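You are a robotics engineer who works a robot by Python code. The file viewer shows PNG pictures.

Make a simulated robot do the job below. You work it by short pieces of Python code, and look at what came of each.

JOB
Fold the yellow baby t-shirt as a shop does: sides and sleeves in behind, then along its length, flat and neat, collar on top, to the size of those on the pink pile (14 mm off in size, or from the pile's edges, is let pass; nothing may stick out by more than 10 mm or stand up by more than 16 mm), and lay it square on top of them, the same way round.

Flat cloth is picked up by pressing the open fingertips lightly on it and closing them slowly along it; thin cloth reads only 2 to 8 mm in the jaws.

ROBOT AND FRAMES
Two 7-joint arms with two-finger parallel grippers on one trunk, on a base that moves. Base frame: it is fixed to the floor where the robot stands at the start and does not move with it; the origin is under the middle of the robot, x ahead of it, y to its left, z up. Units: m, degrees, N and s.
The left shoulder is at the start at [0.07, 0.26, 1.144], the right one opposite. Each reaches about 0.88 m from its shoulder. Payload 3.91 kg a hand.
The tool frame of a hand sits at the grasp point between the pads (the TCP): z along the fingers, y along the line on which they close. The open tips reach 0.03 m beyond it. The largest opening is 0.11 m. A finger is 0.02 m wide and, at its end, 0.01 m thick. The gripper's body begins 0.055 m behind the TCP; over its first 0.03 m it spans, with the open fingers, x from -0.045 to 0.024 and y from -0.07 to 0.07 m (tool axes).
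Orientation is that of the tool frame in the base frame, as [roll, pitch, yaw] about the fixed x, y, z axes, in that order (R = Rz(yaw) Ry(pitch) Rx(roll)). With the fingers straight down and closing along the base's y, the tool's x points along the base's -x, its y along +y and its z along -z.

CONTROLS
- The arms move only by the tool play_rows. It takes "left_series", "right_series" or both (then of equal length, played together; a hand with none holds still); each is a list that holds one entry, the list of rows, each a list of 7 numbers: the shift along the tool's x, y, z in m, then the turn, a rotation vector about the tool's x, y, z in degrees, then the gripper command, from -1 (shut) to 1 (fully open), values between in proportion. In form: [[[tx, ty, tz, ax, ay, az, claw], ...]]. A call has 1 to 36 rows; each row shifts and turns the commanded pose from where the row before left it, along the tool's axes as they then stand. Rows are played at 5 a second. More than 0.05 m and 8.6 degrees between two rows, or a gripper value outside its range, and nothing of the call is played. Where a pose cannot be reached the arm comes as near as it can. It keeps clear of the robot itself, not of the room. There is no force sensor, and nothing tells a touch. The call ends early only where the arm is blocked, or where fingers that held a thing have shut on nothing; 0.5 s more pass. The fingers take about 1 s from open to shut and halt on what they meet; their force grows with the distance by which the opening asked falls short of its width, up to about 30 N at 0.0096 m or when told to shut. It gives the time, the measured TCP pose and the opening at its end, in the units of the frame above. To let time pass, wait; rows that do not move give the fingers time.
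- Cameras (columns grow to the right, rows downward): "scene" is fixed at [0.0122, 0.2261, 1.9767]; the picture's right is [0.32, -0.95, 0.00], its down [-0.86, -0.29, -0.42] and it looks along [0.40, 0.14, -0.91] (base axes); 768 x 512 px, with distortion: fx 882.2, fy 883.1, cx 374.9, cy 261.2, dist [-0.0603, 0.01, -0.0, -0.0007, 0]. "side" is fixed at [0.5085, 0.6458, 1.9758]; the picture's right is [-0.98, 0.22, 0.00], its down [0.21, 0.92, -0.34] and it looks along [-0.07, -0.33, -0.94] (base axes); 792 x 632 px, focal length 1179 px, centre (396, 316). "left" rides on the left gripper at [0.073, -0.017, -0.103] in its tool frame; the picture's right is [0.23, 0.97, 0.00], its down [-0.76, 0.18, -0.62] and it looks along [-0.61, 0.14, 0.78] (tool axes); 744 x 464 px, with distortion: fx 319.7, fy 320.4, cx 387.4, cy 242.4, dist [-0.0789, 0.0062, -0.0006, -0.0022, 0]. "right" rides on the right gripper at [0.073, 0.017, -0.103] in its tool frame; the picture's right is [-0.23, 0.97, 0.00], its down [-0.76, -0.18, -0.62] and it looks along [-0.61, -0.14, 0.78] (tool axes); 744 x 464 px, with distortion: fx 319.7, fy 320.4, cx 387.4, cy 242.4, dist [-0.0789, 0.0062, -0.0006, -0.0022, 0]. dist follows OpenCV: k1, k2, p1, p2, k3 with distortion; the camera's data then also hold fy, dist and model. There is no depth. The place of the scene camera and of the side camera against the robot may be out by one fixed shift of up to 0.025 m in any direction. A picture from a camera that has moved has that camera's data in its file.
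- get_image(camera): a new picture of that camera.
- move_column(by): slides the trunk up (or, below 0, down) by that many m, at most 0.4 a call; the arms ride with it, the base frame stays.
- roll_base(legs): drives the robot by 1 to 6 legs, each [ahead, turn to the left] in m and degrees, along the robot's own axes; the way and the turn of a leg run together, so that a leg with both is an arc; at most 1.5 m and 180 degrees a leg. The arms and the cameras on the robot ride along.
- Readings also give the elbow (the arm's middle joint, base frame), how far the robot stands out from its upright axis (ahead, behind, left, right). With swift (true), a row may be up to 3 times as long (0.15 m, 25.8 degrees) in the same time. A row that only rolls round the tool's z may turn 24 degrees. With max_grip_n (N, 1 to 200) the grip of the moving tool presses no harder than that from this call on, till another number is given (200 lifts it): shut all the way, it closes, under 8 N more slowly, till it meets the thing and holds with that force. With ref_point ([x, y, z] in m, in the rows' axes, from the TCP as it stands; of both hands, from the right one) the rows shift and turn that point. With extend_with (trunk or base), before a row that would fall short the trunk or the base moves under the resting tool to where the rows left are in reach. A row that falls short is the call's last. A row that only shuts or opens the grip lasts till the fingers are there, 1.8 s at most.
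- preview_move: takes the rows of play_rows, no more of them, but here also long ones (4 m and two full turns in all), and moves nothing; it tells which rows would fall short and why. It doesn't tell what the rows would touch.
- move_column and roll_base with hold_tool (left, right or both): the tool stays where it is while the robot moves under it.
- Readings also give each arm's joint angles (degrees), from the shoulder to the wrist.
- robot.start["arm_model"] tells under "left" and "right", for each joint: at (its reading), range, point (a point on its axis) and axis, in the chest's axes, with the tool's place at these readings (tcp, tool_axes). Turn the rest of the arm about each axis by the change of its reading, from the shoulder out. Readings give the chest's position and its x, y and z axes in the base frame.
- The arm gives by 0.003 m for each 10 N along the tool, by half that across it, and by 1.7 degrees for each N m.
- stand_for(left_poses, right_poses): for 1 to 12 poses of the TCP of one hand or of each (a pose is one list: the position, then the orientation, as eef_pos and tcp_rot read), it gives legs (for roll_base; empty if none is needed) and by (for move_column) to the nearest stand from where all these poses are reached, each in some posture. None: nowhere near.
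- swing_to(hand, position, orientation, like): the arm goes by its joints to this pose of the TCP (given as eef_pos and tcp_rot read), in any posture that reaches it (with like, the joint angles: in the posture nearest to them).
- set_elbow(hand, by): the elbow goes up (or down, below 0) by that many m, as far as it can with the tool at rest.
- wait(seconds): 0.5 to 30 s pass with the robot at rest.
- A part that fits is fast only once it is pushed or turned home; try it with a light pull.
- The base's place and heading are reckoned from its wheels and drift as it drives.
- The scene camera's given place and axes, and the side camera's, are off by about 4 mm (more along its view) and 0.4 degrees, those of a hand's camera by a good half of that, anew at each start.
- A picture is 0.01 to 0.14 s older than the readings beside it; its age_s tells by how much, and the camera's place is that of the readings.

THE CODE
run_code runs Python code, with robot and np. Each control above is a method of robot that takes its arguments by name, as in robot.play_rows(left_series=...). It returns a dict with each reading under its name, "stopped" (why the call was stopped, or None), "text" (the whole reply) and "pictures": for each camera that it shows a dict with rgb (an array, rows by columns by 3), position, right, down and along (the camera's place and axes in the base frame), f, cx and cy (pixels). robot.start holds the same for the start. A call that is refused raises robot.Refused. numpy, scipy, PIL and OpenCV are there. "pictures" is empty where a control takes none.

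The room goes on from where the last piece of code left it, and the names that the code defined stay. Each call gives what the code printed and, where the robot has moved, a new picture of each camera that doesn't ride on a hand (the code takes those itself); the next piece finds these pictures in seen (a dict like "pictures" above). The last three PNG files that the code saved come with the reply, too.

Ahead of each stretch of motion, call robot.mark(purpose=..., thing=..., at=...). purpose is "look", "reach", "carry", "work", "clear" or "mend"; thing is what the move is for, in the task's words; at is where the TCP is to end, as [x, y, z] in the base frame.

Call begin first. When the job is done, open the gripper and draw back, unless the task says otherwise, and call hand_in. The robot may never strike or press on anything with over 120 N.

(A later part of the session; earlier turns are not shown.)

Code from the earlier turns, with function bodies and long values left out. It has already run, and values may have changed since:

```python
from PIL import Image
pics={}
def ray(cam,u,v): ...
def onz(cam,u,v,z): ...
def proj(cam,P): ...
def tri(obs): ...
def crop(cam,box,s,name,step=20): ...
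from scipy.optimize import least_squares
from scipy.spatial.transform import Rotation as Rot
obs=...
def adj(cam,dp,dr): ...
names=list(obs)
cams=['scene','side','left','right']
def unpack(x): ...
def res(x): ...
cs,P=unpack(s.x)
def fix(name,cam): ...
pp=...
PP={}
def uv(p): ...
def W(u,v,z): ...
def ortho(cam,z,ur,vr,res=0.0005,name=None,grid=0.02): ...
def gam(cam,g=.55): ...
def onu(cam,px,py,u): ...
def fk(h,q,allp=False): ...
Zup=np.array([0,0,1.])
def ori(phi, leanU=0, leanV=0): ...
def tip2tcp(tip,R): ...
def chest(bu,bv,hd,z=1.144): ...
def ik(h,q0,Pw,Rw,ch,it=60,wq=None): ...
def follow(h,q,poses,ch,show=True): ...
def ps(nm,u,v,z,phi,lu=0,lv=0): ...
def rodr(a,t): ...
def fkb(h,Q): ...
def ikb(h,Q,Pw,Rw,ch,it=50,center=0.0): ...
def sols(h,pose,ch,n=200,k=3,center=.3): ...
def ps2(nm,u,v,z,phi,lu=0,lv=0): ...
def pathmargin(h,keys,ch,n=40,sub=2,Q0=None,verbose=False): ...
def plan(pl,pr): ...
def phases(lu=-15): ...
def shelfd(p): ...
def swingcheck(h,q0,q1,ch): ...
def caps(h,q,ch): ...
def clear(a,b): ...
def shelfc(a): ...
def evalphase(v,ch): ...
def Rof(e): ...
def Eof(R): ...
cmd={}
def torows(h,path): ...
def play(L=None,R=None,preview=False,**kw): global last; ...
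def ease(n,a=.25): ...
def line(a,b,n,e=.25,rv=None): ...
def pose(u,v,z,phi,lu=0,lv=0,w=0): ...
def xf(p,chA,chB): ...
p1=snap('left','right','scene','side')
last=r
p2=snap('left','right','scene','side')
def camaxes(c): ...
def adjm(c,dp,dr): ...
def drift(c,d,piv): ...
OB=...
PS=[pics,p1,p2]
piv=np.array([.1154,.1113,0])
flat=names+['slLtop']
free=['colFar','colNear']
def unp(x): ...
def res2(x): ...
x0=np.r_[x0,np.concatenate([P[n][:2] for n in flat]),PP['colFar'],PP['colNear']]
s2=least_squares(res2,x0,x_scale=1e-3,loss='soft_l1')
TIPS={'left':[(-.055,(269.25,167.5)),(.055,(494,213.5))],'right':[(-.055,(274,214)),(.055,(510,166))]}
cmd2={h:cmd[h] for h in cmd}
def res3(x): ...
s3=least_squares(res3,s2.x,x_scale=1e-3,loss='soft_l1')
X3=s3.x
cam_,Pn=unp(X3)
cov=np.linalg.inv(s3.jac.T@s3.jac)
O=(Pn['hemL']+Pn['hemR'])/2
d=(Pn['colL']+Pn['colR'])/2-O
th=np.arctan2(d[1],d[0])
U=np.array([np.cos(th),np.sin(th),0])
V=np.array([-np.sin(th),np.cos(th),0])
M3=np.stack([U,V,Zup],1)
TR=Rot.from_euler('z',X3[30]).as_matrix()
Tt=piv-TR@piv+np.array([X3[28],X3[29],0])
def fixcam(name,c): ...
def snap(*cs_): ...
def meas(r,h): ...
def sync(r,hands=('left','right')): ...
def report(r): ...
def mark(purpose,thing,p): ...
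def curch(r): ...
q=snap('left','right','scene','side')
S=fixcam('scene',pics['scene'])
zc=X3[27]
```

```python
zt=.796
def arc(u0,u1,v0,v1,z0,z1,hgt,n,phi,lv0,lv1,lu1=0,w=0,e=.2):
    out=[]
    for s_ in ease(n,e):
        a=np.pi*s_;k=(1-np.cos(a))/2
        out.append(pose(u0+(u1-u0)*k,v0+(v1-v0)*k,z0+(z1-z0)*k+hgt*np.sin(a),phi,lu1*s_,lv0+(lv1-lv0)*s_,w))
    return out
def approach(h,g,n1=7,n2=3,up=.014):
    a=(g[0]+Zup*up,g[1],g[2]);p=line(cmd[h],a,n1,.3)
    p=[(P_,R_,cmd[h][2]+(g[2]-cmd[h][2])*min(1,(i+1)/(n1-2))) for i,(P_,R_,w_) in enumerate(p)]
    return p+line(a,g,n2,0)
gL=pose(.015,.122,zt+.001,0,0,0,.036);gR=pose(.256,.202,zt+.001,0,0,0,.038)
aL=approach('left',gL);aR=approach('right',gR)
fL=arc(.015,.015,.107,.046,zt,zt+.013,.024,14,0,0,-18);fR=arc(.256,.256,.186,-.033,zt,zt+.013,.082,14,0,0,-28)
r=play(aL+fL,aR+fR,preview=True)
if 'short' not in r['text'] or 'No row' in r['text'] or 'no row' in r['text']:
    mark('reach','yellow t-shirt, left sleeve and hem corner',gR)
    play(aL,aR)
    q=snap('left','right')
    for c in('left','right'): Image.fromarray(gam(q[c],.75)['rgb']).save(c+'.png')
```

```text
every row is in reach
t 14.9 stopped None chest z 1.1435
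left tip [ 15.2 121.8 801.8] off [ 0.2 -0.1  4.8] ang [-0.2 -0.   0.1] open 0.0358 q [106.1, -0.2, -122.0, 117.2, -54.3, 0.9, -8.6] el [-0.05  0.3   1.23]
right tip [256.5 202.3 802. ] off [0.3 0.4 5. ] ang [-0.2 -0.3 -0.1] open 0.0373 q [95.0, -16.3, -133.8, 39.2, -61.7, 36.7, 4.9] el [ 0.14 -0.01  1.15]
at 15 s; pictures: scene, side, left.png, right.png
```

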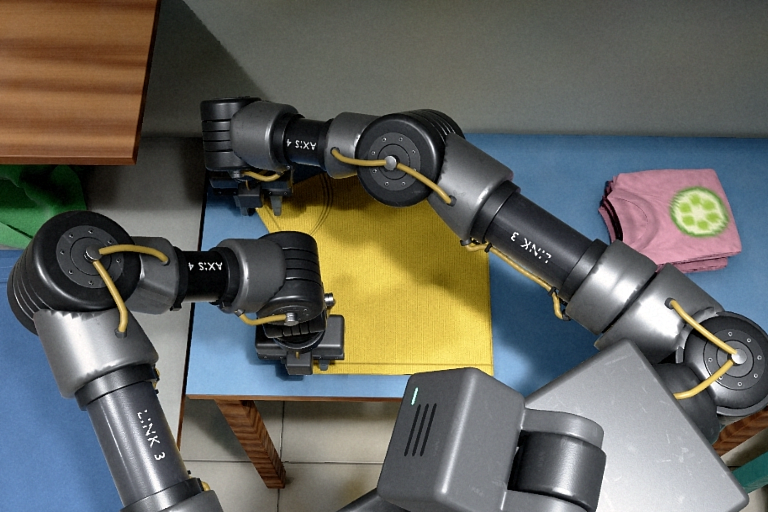

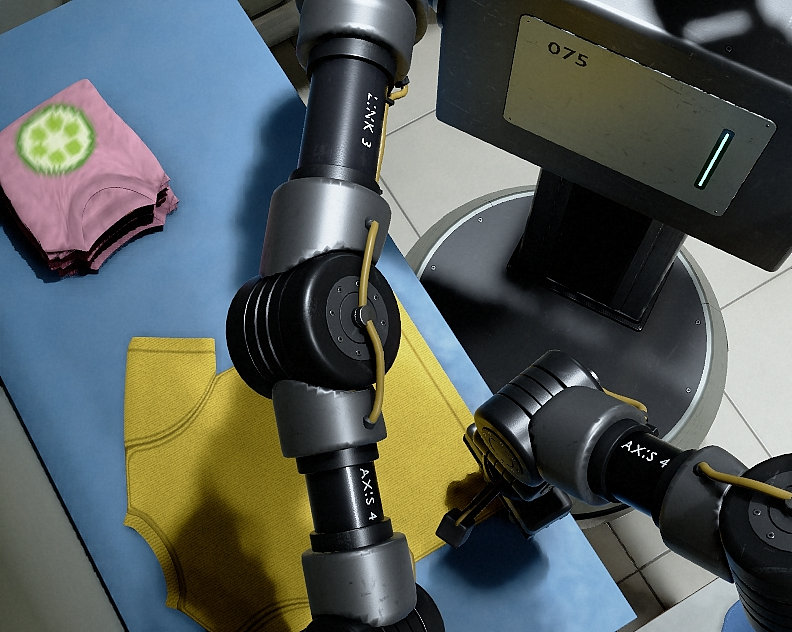

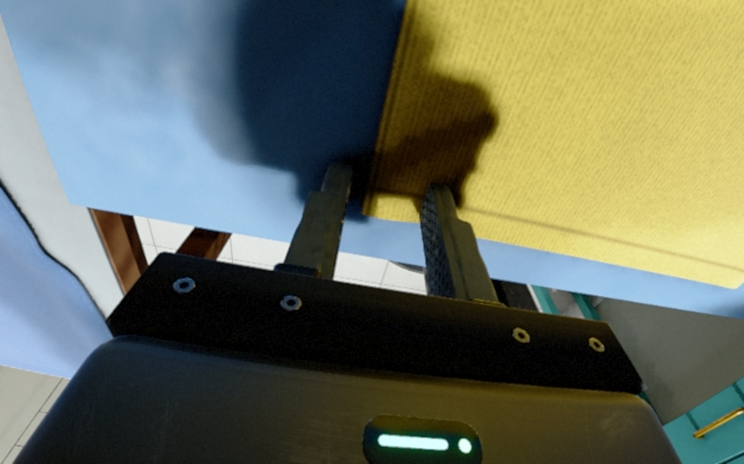

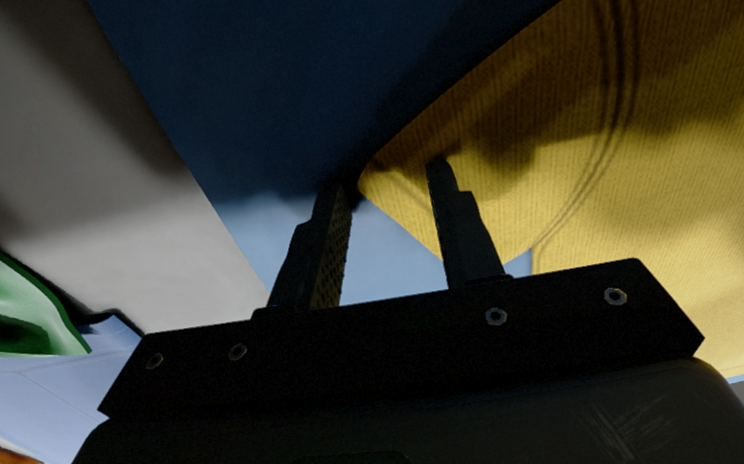

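```python
crop(gam(q['left'],.5),(280,120,500,270),5,'a.png');crop(gam(q['right'],.45),(280,110,500,260),5,'b.png')
for h in('left','right'):
    Pm,Rm=meas(last,h);w=last[h+'_opening']
    print(h,np.round(proj(q[h],[Pm+Rm@[x,y,.03] for y in(-w/2,w/2) for x in (.01,-.01)]),1).tolist())
for z in (.796,.799,.802,.805):
    print(z,uv(onz(q['left'],363,215,z))*1000,uv(onz(q['left'],740,288,z))*1000,'edge',uv(onz(q['left'],200,226,z))*1000,uv(onz(q['left'],600,297,z))*1000)
```

```text
left [[353.9, 164.4], [347.2, 201.7], [429.9, 180.6], [417.9, 215.6]]
right [[340.2, 179.9], [353.4, 216.6], [423.6, 161.9], [430.7, 201.3]]
0.796 [ -4.54492019 130.40533944 796.        ] [  -3.18365006 -146.88849324  796.        ] edge [-31.32272553 216.39379501 796.        ] [-33.13716454 -38.20447417 796.        ]
0.799 [ -2.55142026 130.59914242 799.        ] [  -1.21936668 -140.74321301  799.        ] edge [-28.75450133 214.74205267 799.        ] [-30.52999756 -34.39184757 799.        ]
0.802 [ -0.55792034 130.79294541 802.        ] [   0.7449167  -134.59793278  802.        ] edge [-26.18627712 213.09031033 802.        ] [-27.92283057 -30.57922097 802.        ]
0.805 [  1.43557959 130.98674839 805.        ] [   2.70920008 -128.45265255  805.        ] edge [-23.61805291 211.43856799 805.        ] [-25.31566358 -26.76659438 805.        ]
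at 15 s; pictures: a.png, b.png
```

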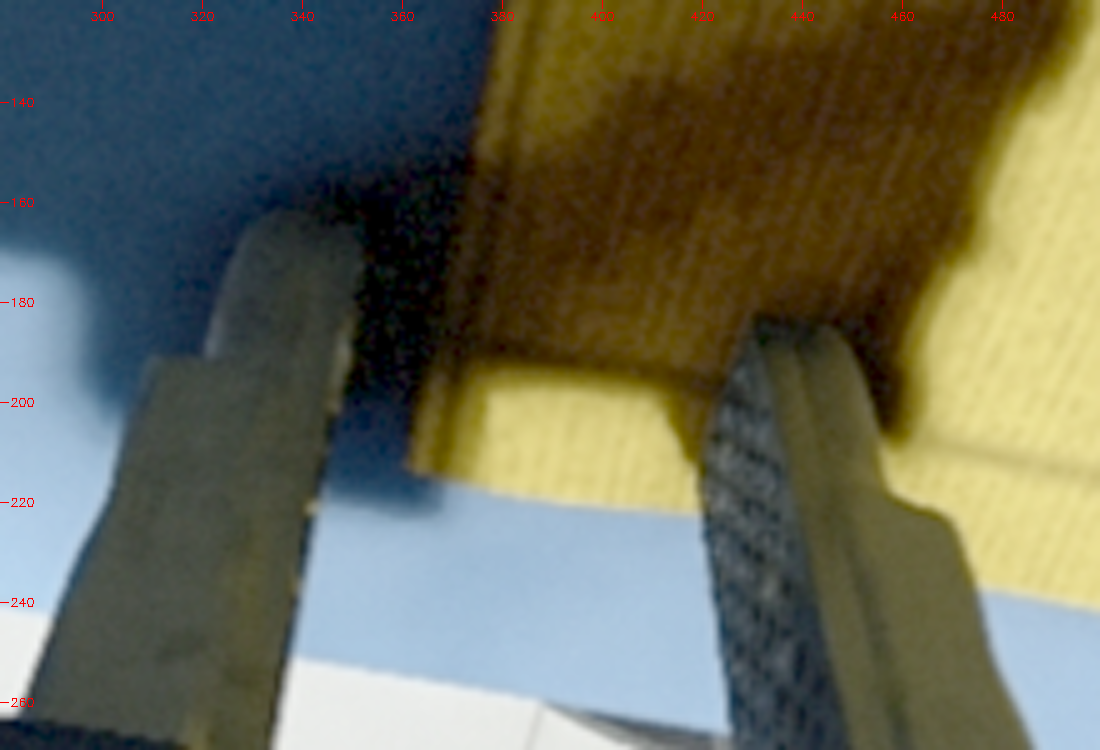

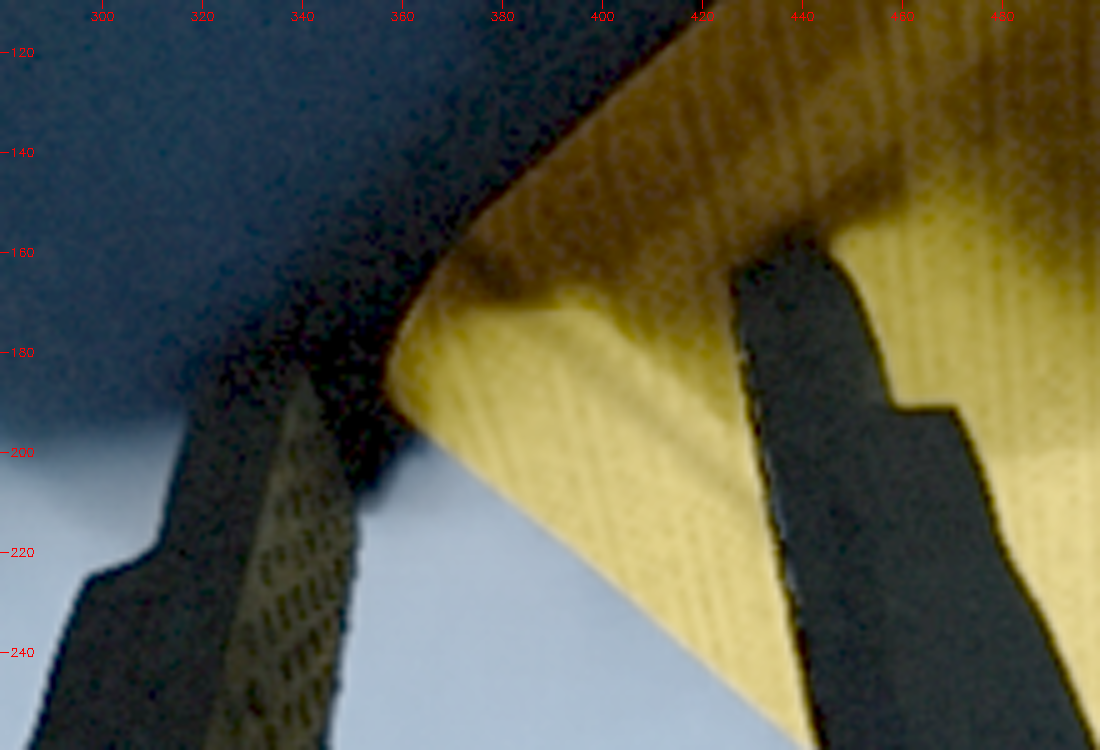

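```python
def pinch(u,vin,z,phi,side,w0,lean,n=8,wend=.005):
    # inner fingertip stays at (u,vin,z); side=+1: outer finger toward +V
    out=[]
    for w in np.r_[w0,np.linspace(w0,0,n+1)[1:],0]:
        ww=max(w,wend);a=np.radians(lean)
        out.append(pose(u,vin+side*ww/2*np.cos(a),z-ww/2*np.sin(a),phi,0,side*lean,w))
    return out
cL=pinch(.015,.104,.800,0,1,.036,4);cR=pinch(.256,.183,.800,0,1,.038,4)
r=play(cL,cR,preview=True)
if 'every row' in r['text']:
    mark('work','yellow t-shirt: pinch left sleeve and hem corner',cR[-1])
    play(cL,cR)
    q=snap('left','right')
    crop(gam(q['left'],.55),(230,60,560,290),3,'a.png');crop(gam(q['right'],.5),(230,60,560,290),3,'b.png')
```

```text
every row is in reach
t 17.6 stopped None chest z 1.1429
left tip [ 15.  106.1 801.9] off [-0.1 -0.4  2. ] ang [ 0.  -0.1  0.1] open 0.004 q [105.1, 1.0, -120.6, 117.6, -52.5, 0.9, -9.1] el [-0.05  0.31  1.23]
right tip [256.  186.2 802. ] off [-0.2  0.7  2.1] ang [-0.  -0.3 -0.2] open 0.0026 q [95.0, -17.5, -135.8, 38.1, -65.4, 38.9, 2.9] el [ 0.13 -0.01  1.15]
at 18 s; pictures: scene, side, a.png, b.png
```

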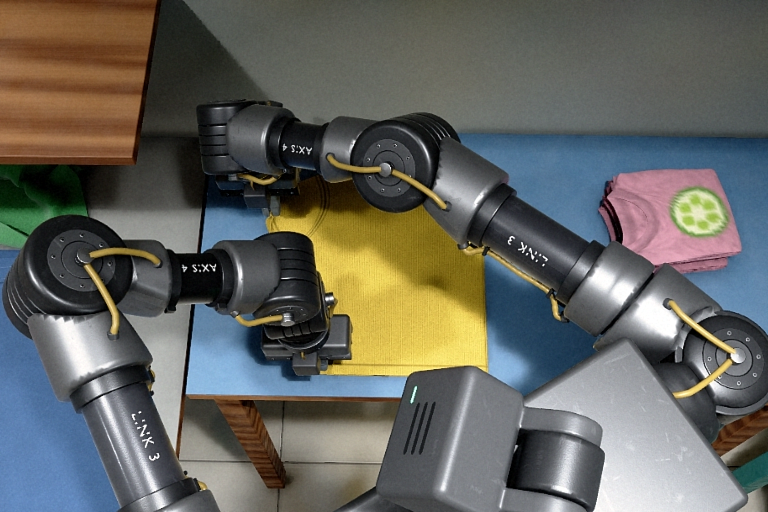

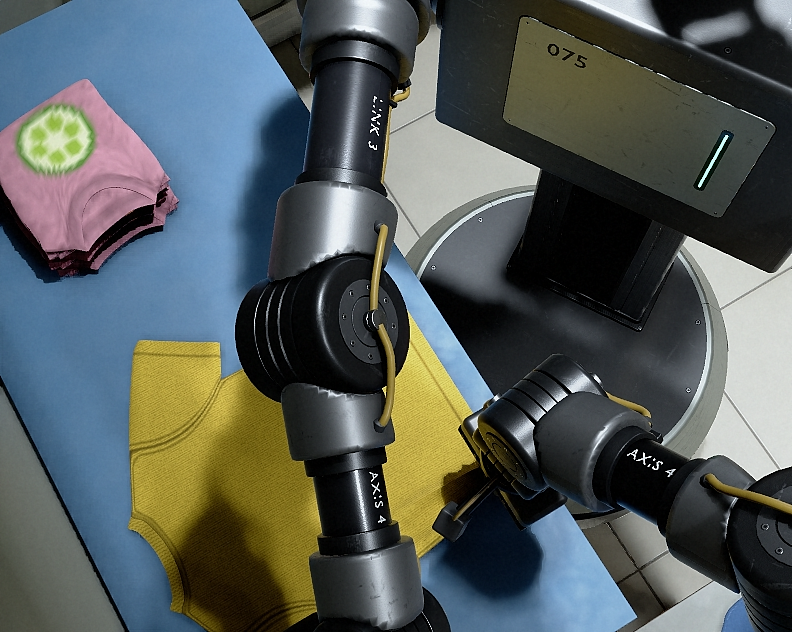

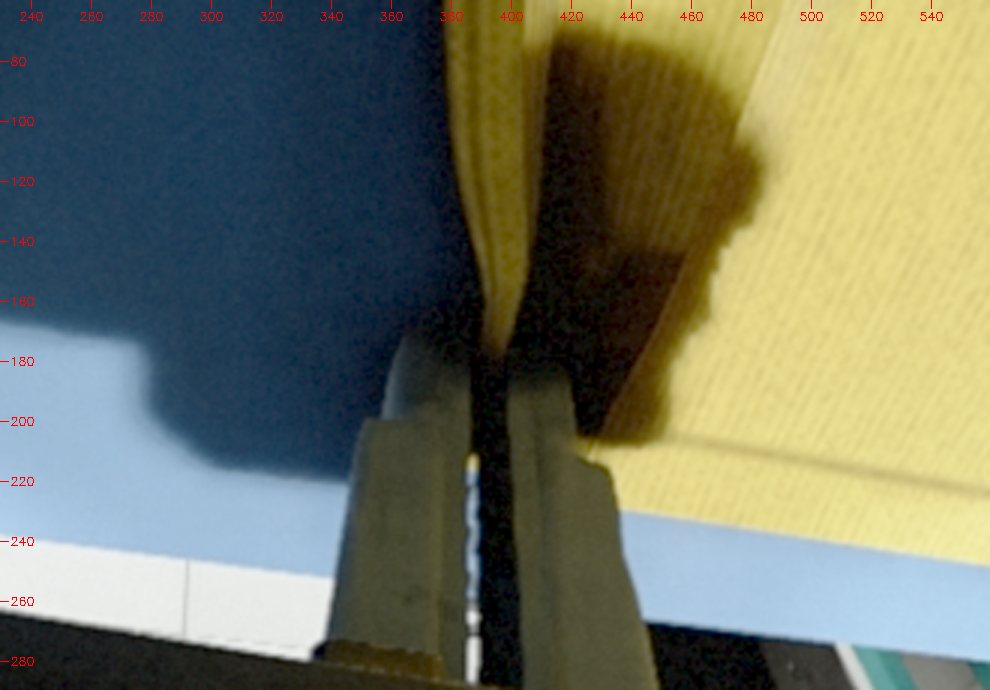

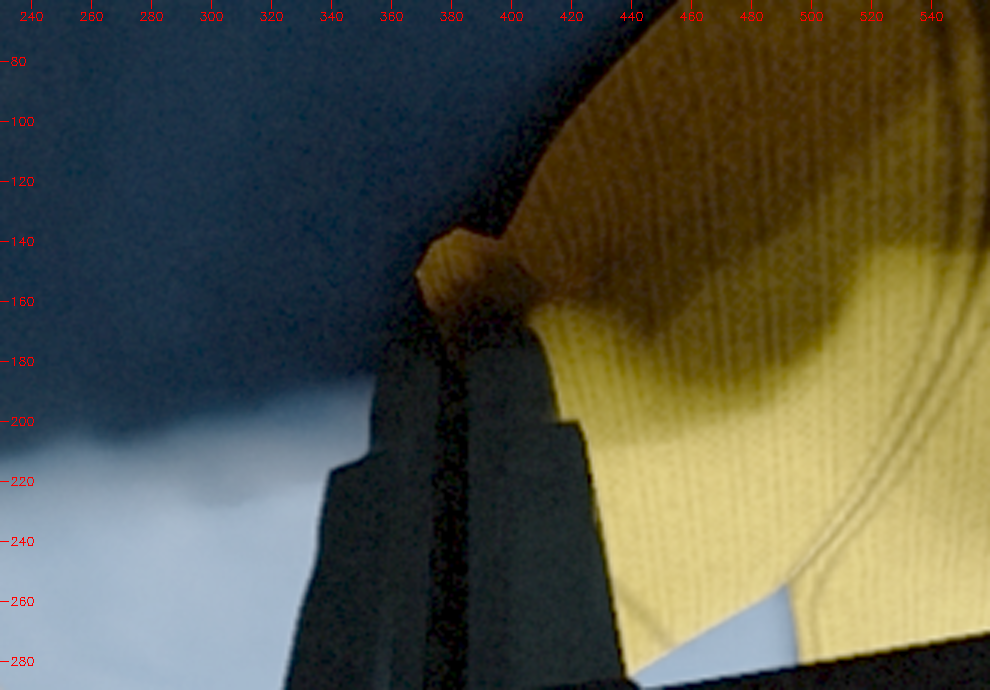

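```python
zt=.798;zc=.802
def both(z=zc,ur=(-.05,.41),vr=(-.25,.25),res=.0005):
    q=snap('scene','side');ortho(q['scene'],z,ur,vr,res,'a.png');ortho(q['side'],z,ur,vr,res,'b.png');return q
q=both();q.update(snap('left','right'))
ortho(q['left'],zc,(-.05,.16),(-.16,.2),.0004,'c.png',.01);
```

```text
at 18 s; pictures: a.png, b.png, c.png
```

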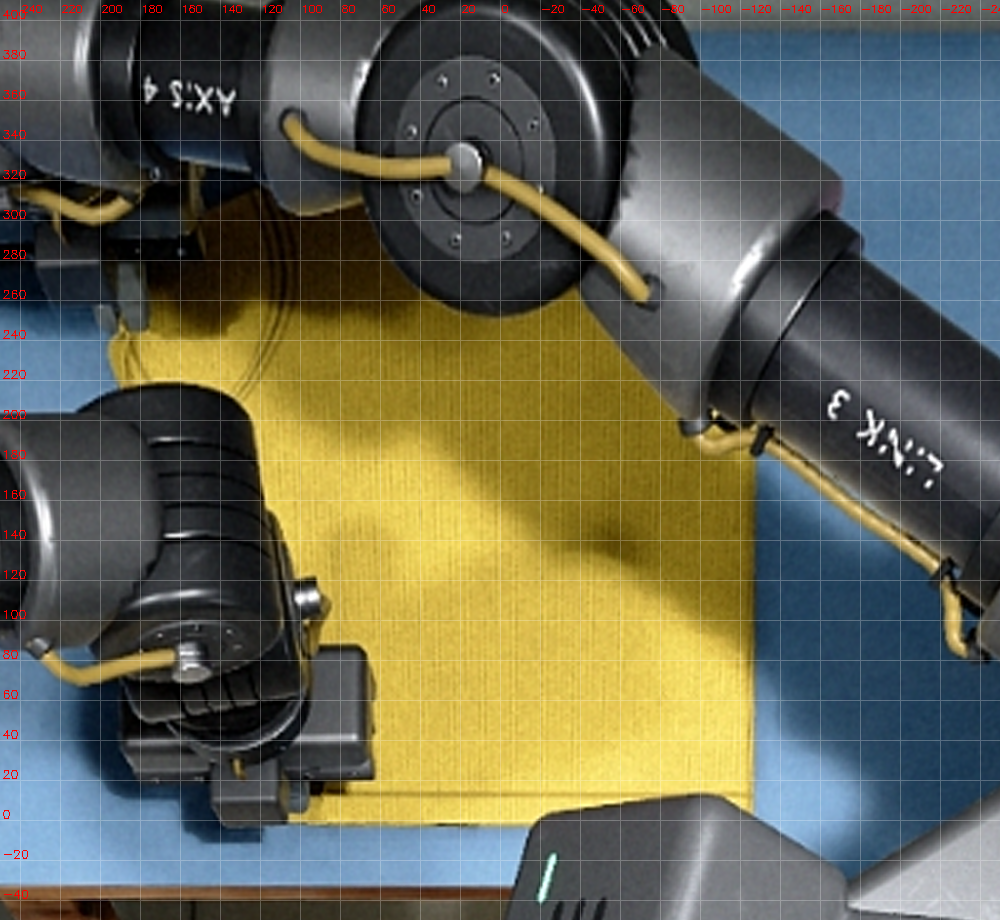

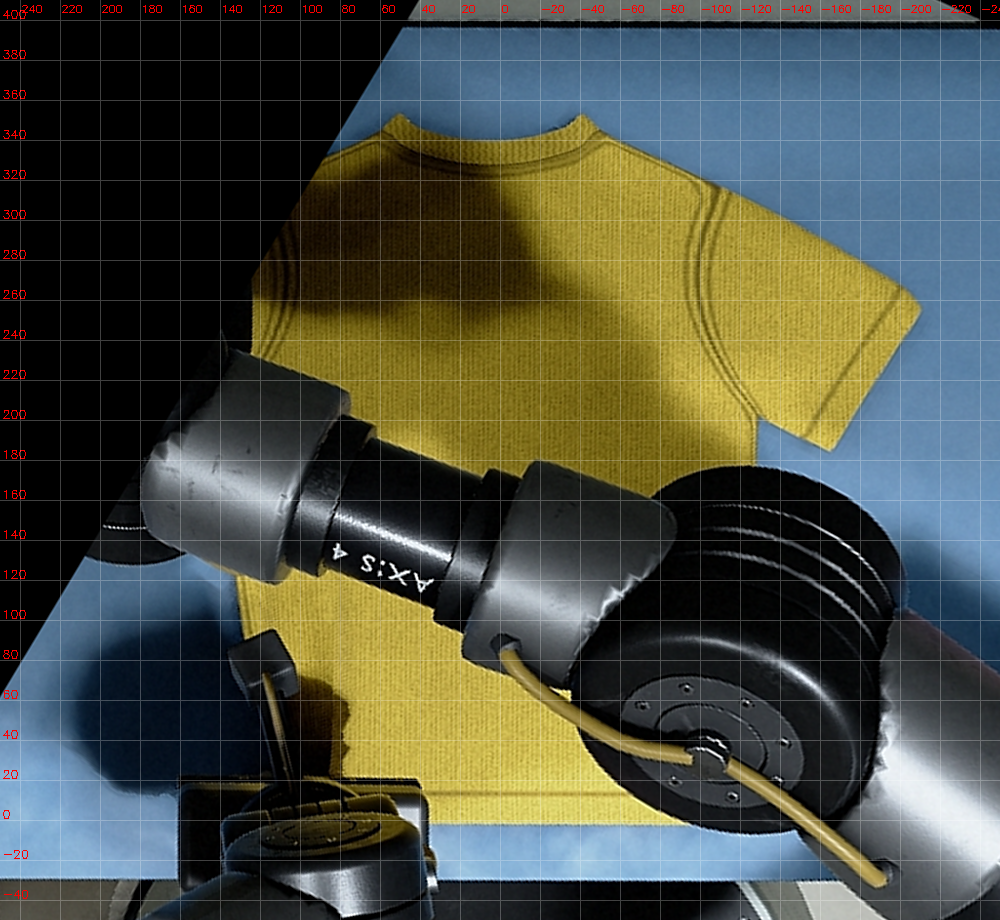

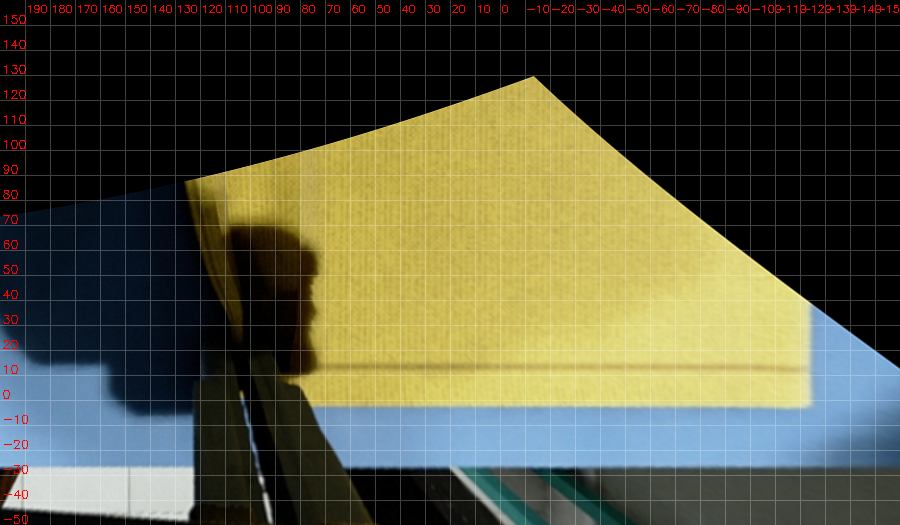

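```python
fL=arc(.015,.0135,.1065,.060,.801,.812,.023,15,0,4,-18);fR=arc(.256,.254,.1855,-.022,.801,.812,.080,15,0,4,-28)
r=play(fL,fR,preview=True)
if 'every row' in r['text']:
    mark('work','yellow t-shirt: fold left side and sleeve in',fR[-1])
    play(fL,fR)
    q=snap('left','right')
    for c in('left','right'): Image.fromarray(gam(q[c],.7)['rgb']).save(c+'.png')
```

```text
every row is in reach
t 21.1 stopped None chest z 1.1413
left tip [ 14.2  60.3 811.9] off [ 0.9  0.5 -0. ] ang [-0.3  0.3  0.2] open 0.0038 q [108.7, -23.0, -117.5, 110.9, -69.3, 7.6, 7.8] el [-0.01  0.16  1.24]
right tip [254.2 -21.8 811.8] off [ 0.3  0.3 -0.2] ang [-0.2  0.2 -0.1] open 0.0025 q [95.6, 46.8, -114.2, 115.0, -42.4, -8.0, 5.3] el [ 0.27 -0.38  1.16]
at 21 s; pictures: scene, side, left.png, right.png
```

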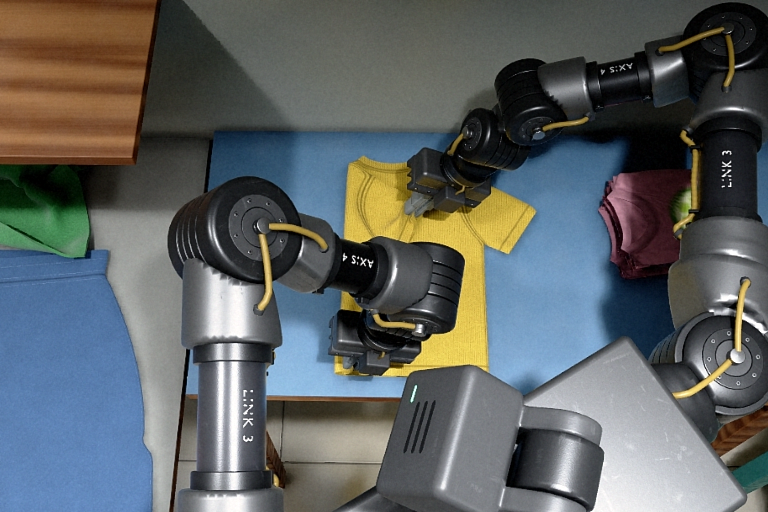

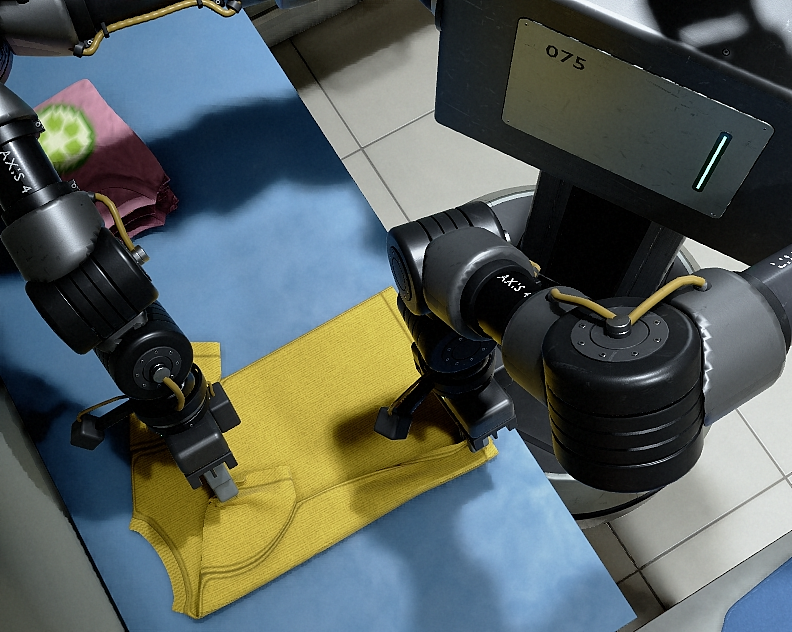

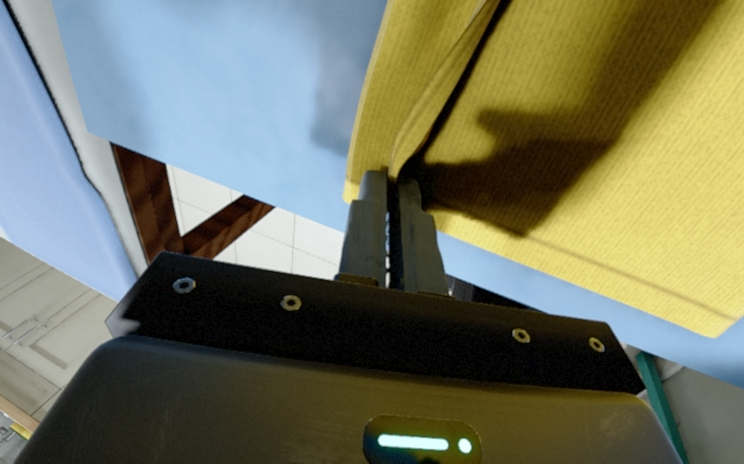

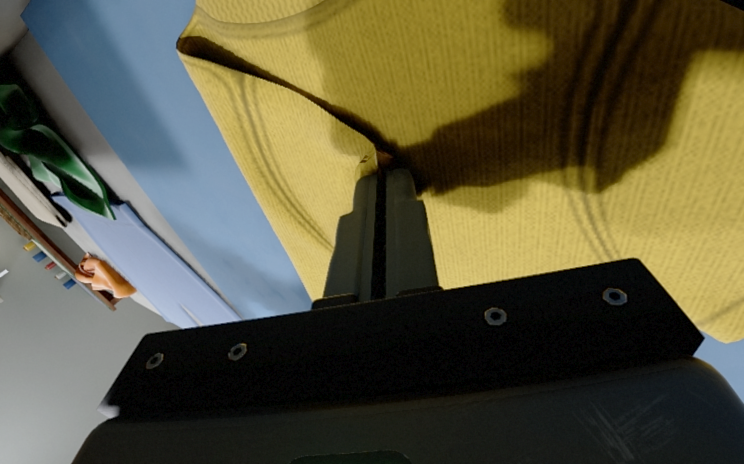

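```python
q=both(.806,(-.05,.41),(-.23,.15),.0004)
crop(gam(q['side'],.7),(150,400,520,632),3,'c.png')
```

```text
at 21 s; pictures: a.png, b.png, c.png
```

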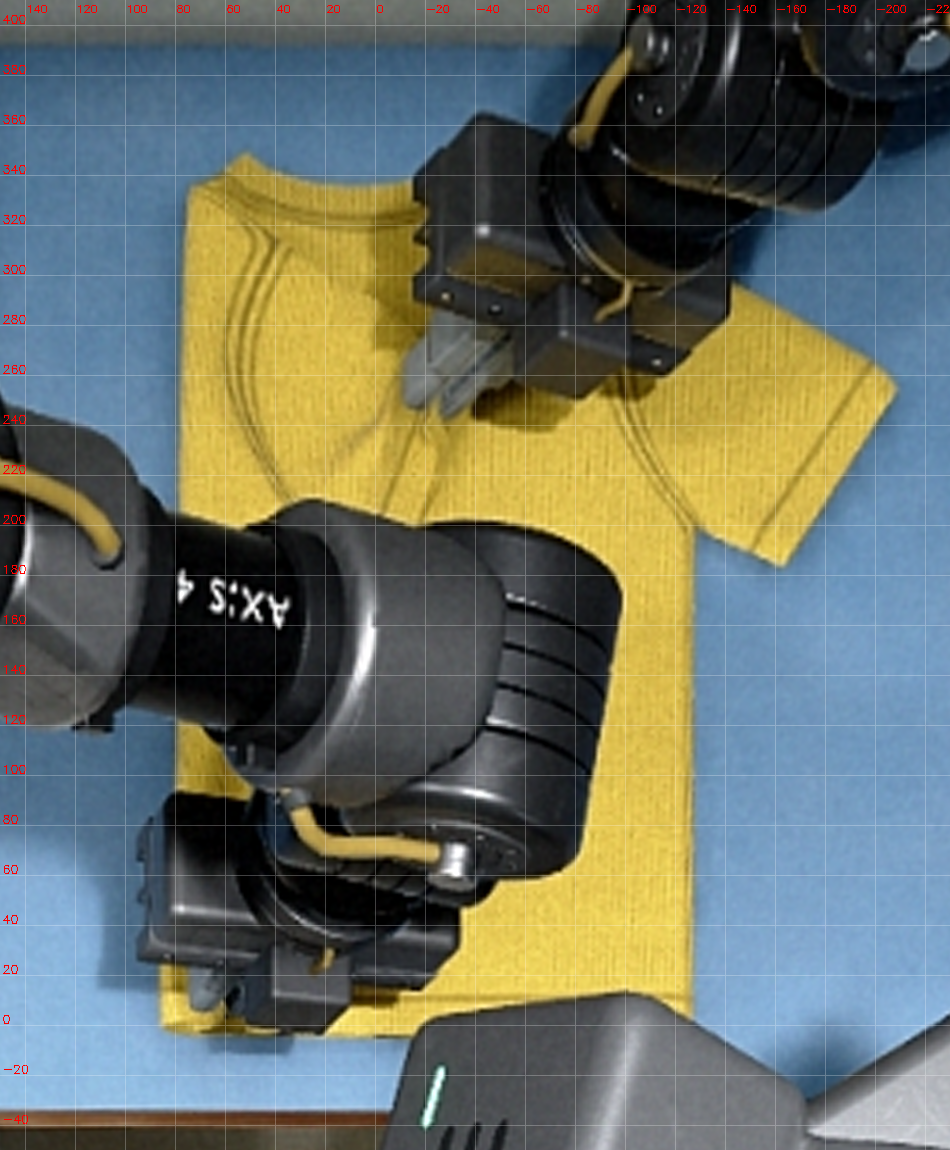

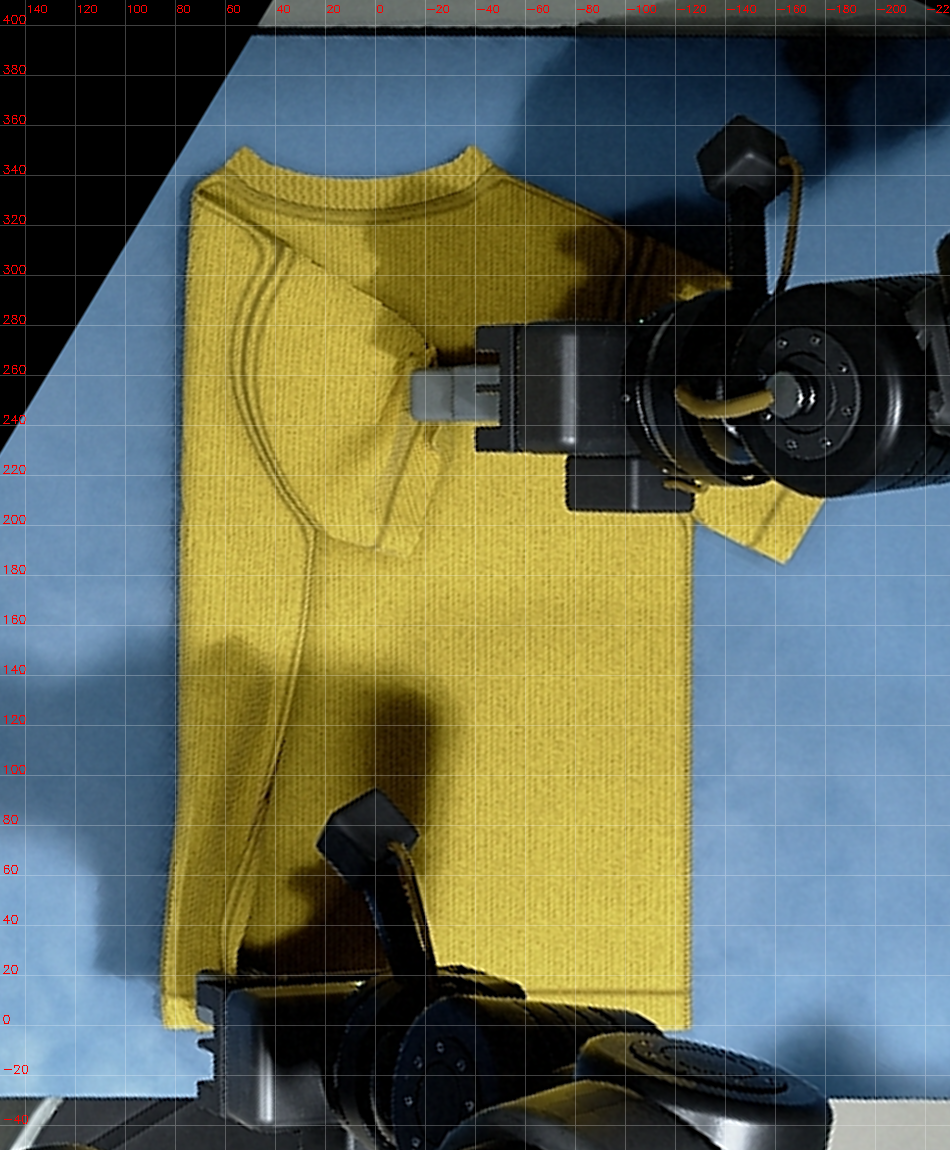

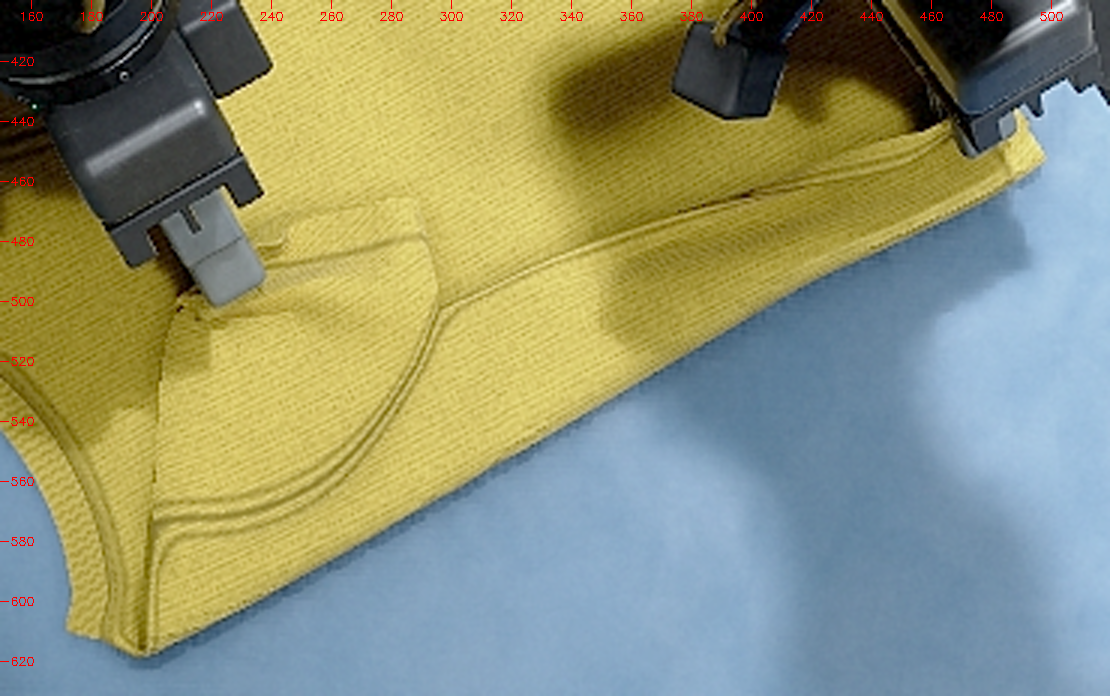

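```python
def release(u,vtr,z,phi,side,lean0,lean1,w1,n=5,w0=.004):
    # trailing fingertip (on the 'side' side) stays at (u,vtr,z) while the other opens away
    out=[]
    for s_ in np.linspace(0,1,n+1)[1:]:
        w=w0+(w1-w0)*s_;ln=lean0+(lean1-lean0)*min(1,s_*1.25);a=np.radians(ln)
        out.append(pose(u,vtr-side*w/2*np.cos(a),z+side*w/2*np.sin(a),phi,0,ln,w))
    return out
sL=line(cmd['left'],pose(.0135,.048,.812,0,0,-14,0),3,0)+release(.0135,.050,.813,0,1,-14,0,.05)
sR=line(cmd['right'],pose(.254,-.015,.812,0,0,-24,0),3,0)+release(.254,-.0135,.813,0,1,-24,0,.05)
r=play(sL,sR,preview=True)
if 'every row' in r['text']:
    mark('work','yellow t-shirt: lay left side down',sR[-1])
    play(sL,sR)
    q=snap('left','right','side')
    for c in('left','right'): Image.fromarray(gam(q[c],.7)['rgb']).save(c+'.png')
    ortho(q['side'],.806,(-.05,.41),(-.23,.15),.0004,'a.png')
```

```text
every row is in reach
t 23.4 stopped None chest z 1.1413
left tip [ 13.8  26.  812.4] off [ 0.3  1.1 -0.6] ang [-0.1 -0.   0.1] open 0.0499 q [104.8, -12.2, -112.9, 115.0, -60.5, 2.7, 3.3] el [-0.01  0.23  1.22]
right tip [253.9 -37.8 813.1] off [-0.   0.7  0.1] ang [ 0.1  0.1 -0.1] open 0.0496 q [102.4, 27.5, -118.0, 104.4, -65.8, 5.3, 17.1] el [ 0.27 -0.26  1.2 ]
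at 24 s; pictures: scene, side, left.png, right.png, a.png
```

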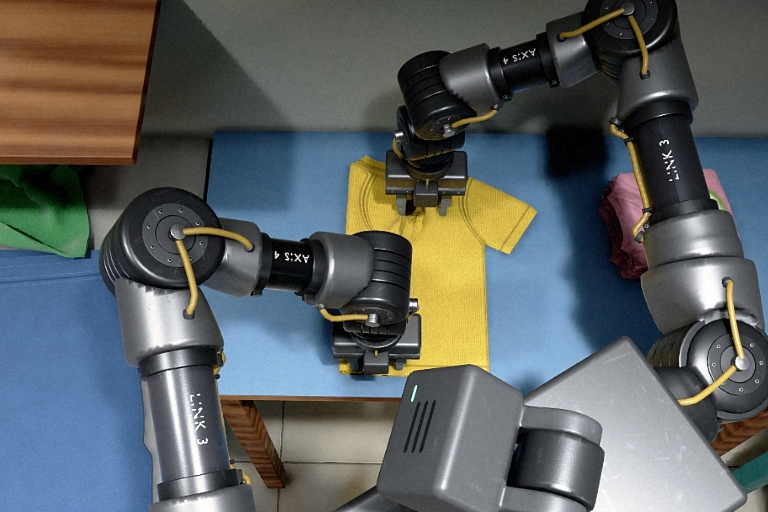

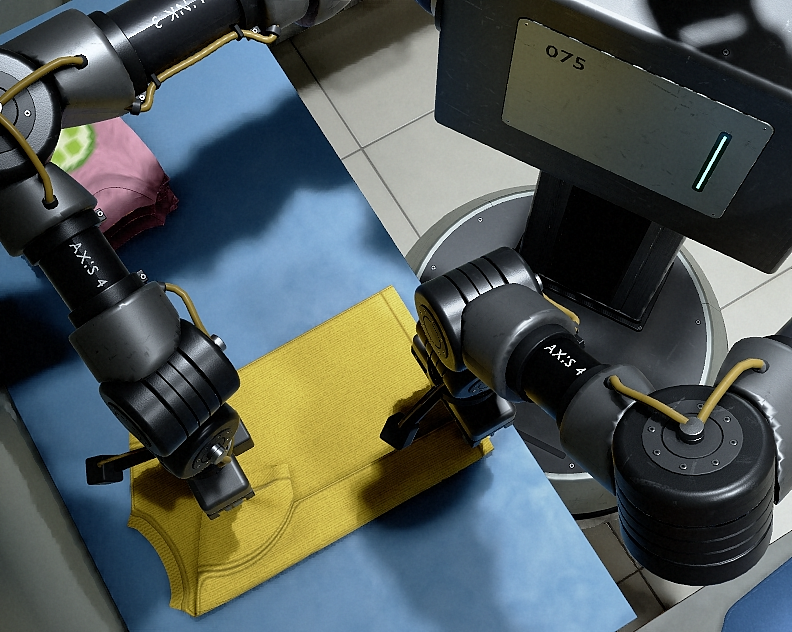

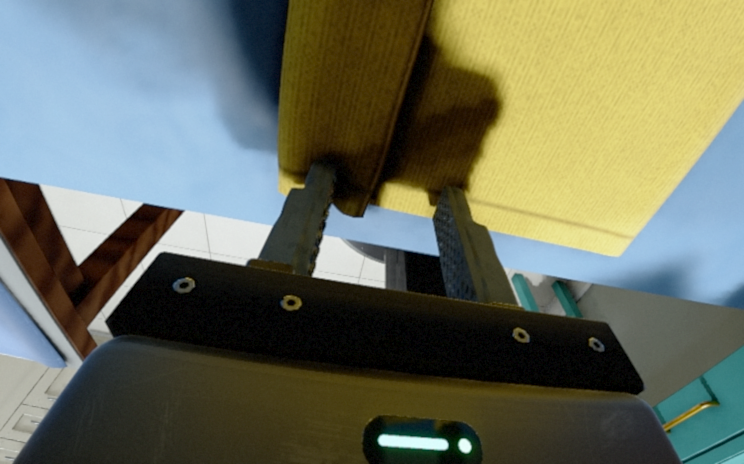

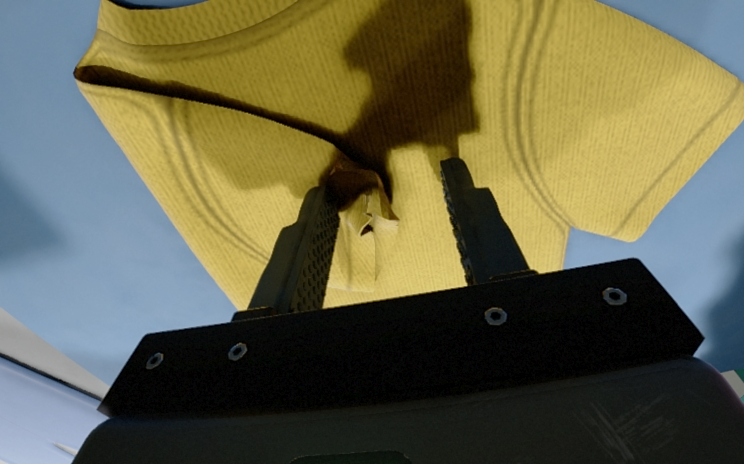

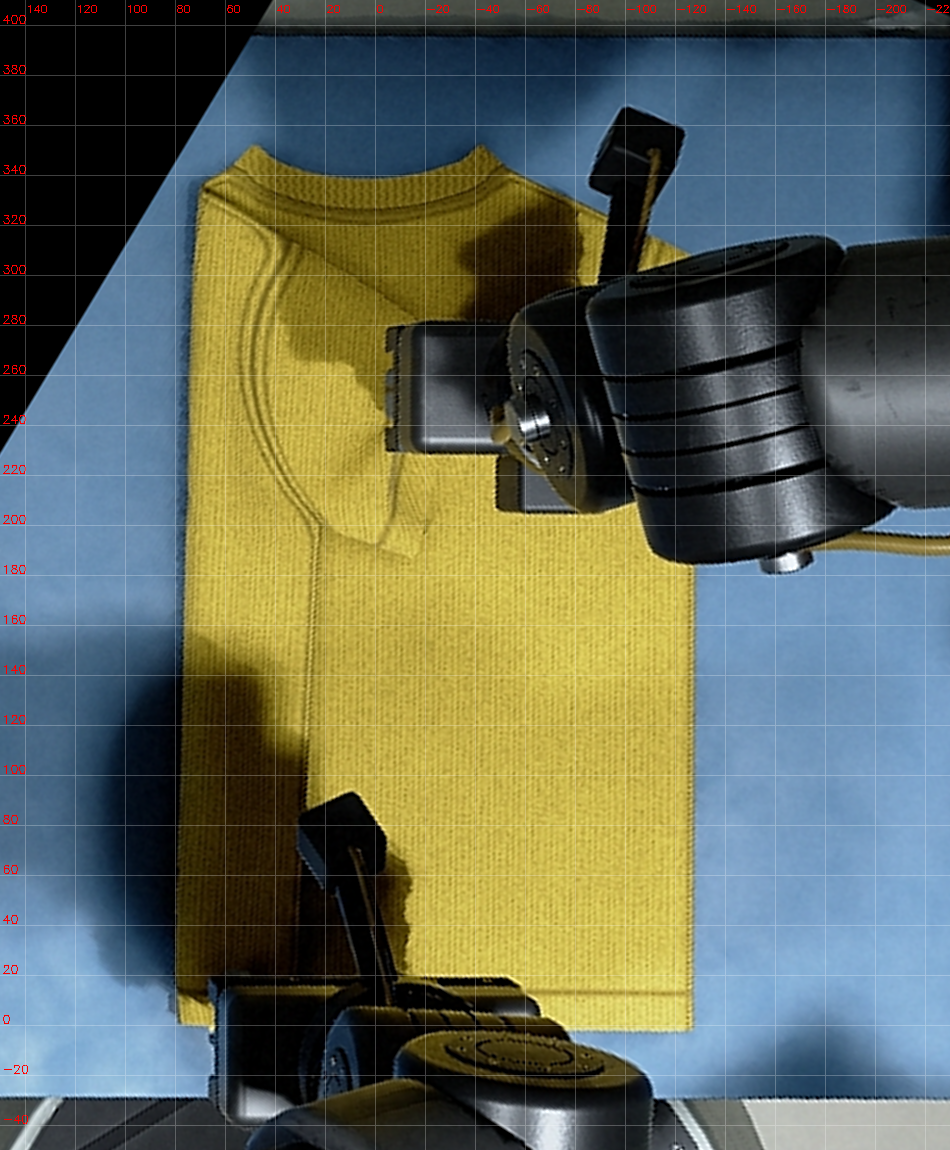

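```python
crop(gam(q['right'],.65),(270,110,470,310),5,'a.png');crop(gam(q['left'],.5),(250,80,480,250),5,'b.png')
q.update(snap('scene'));crop(gam(q['scene'],.7),(335,150,475,260),8,'c.png')
```

```text
at 24 s; pictures: a.png, b.png, c.png
```

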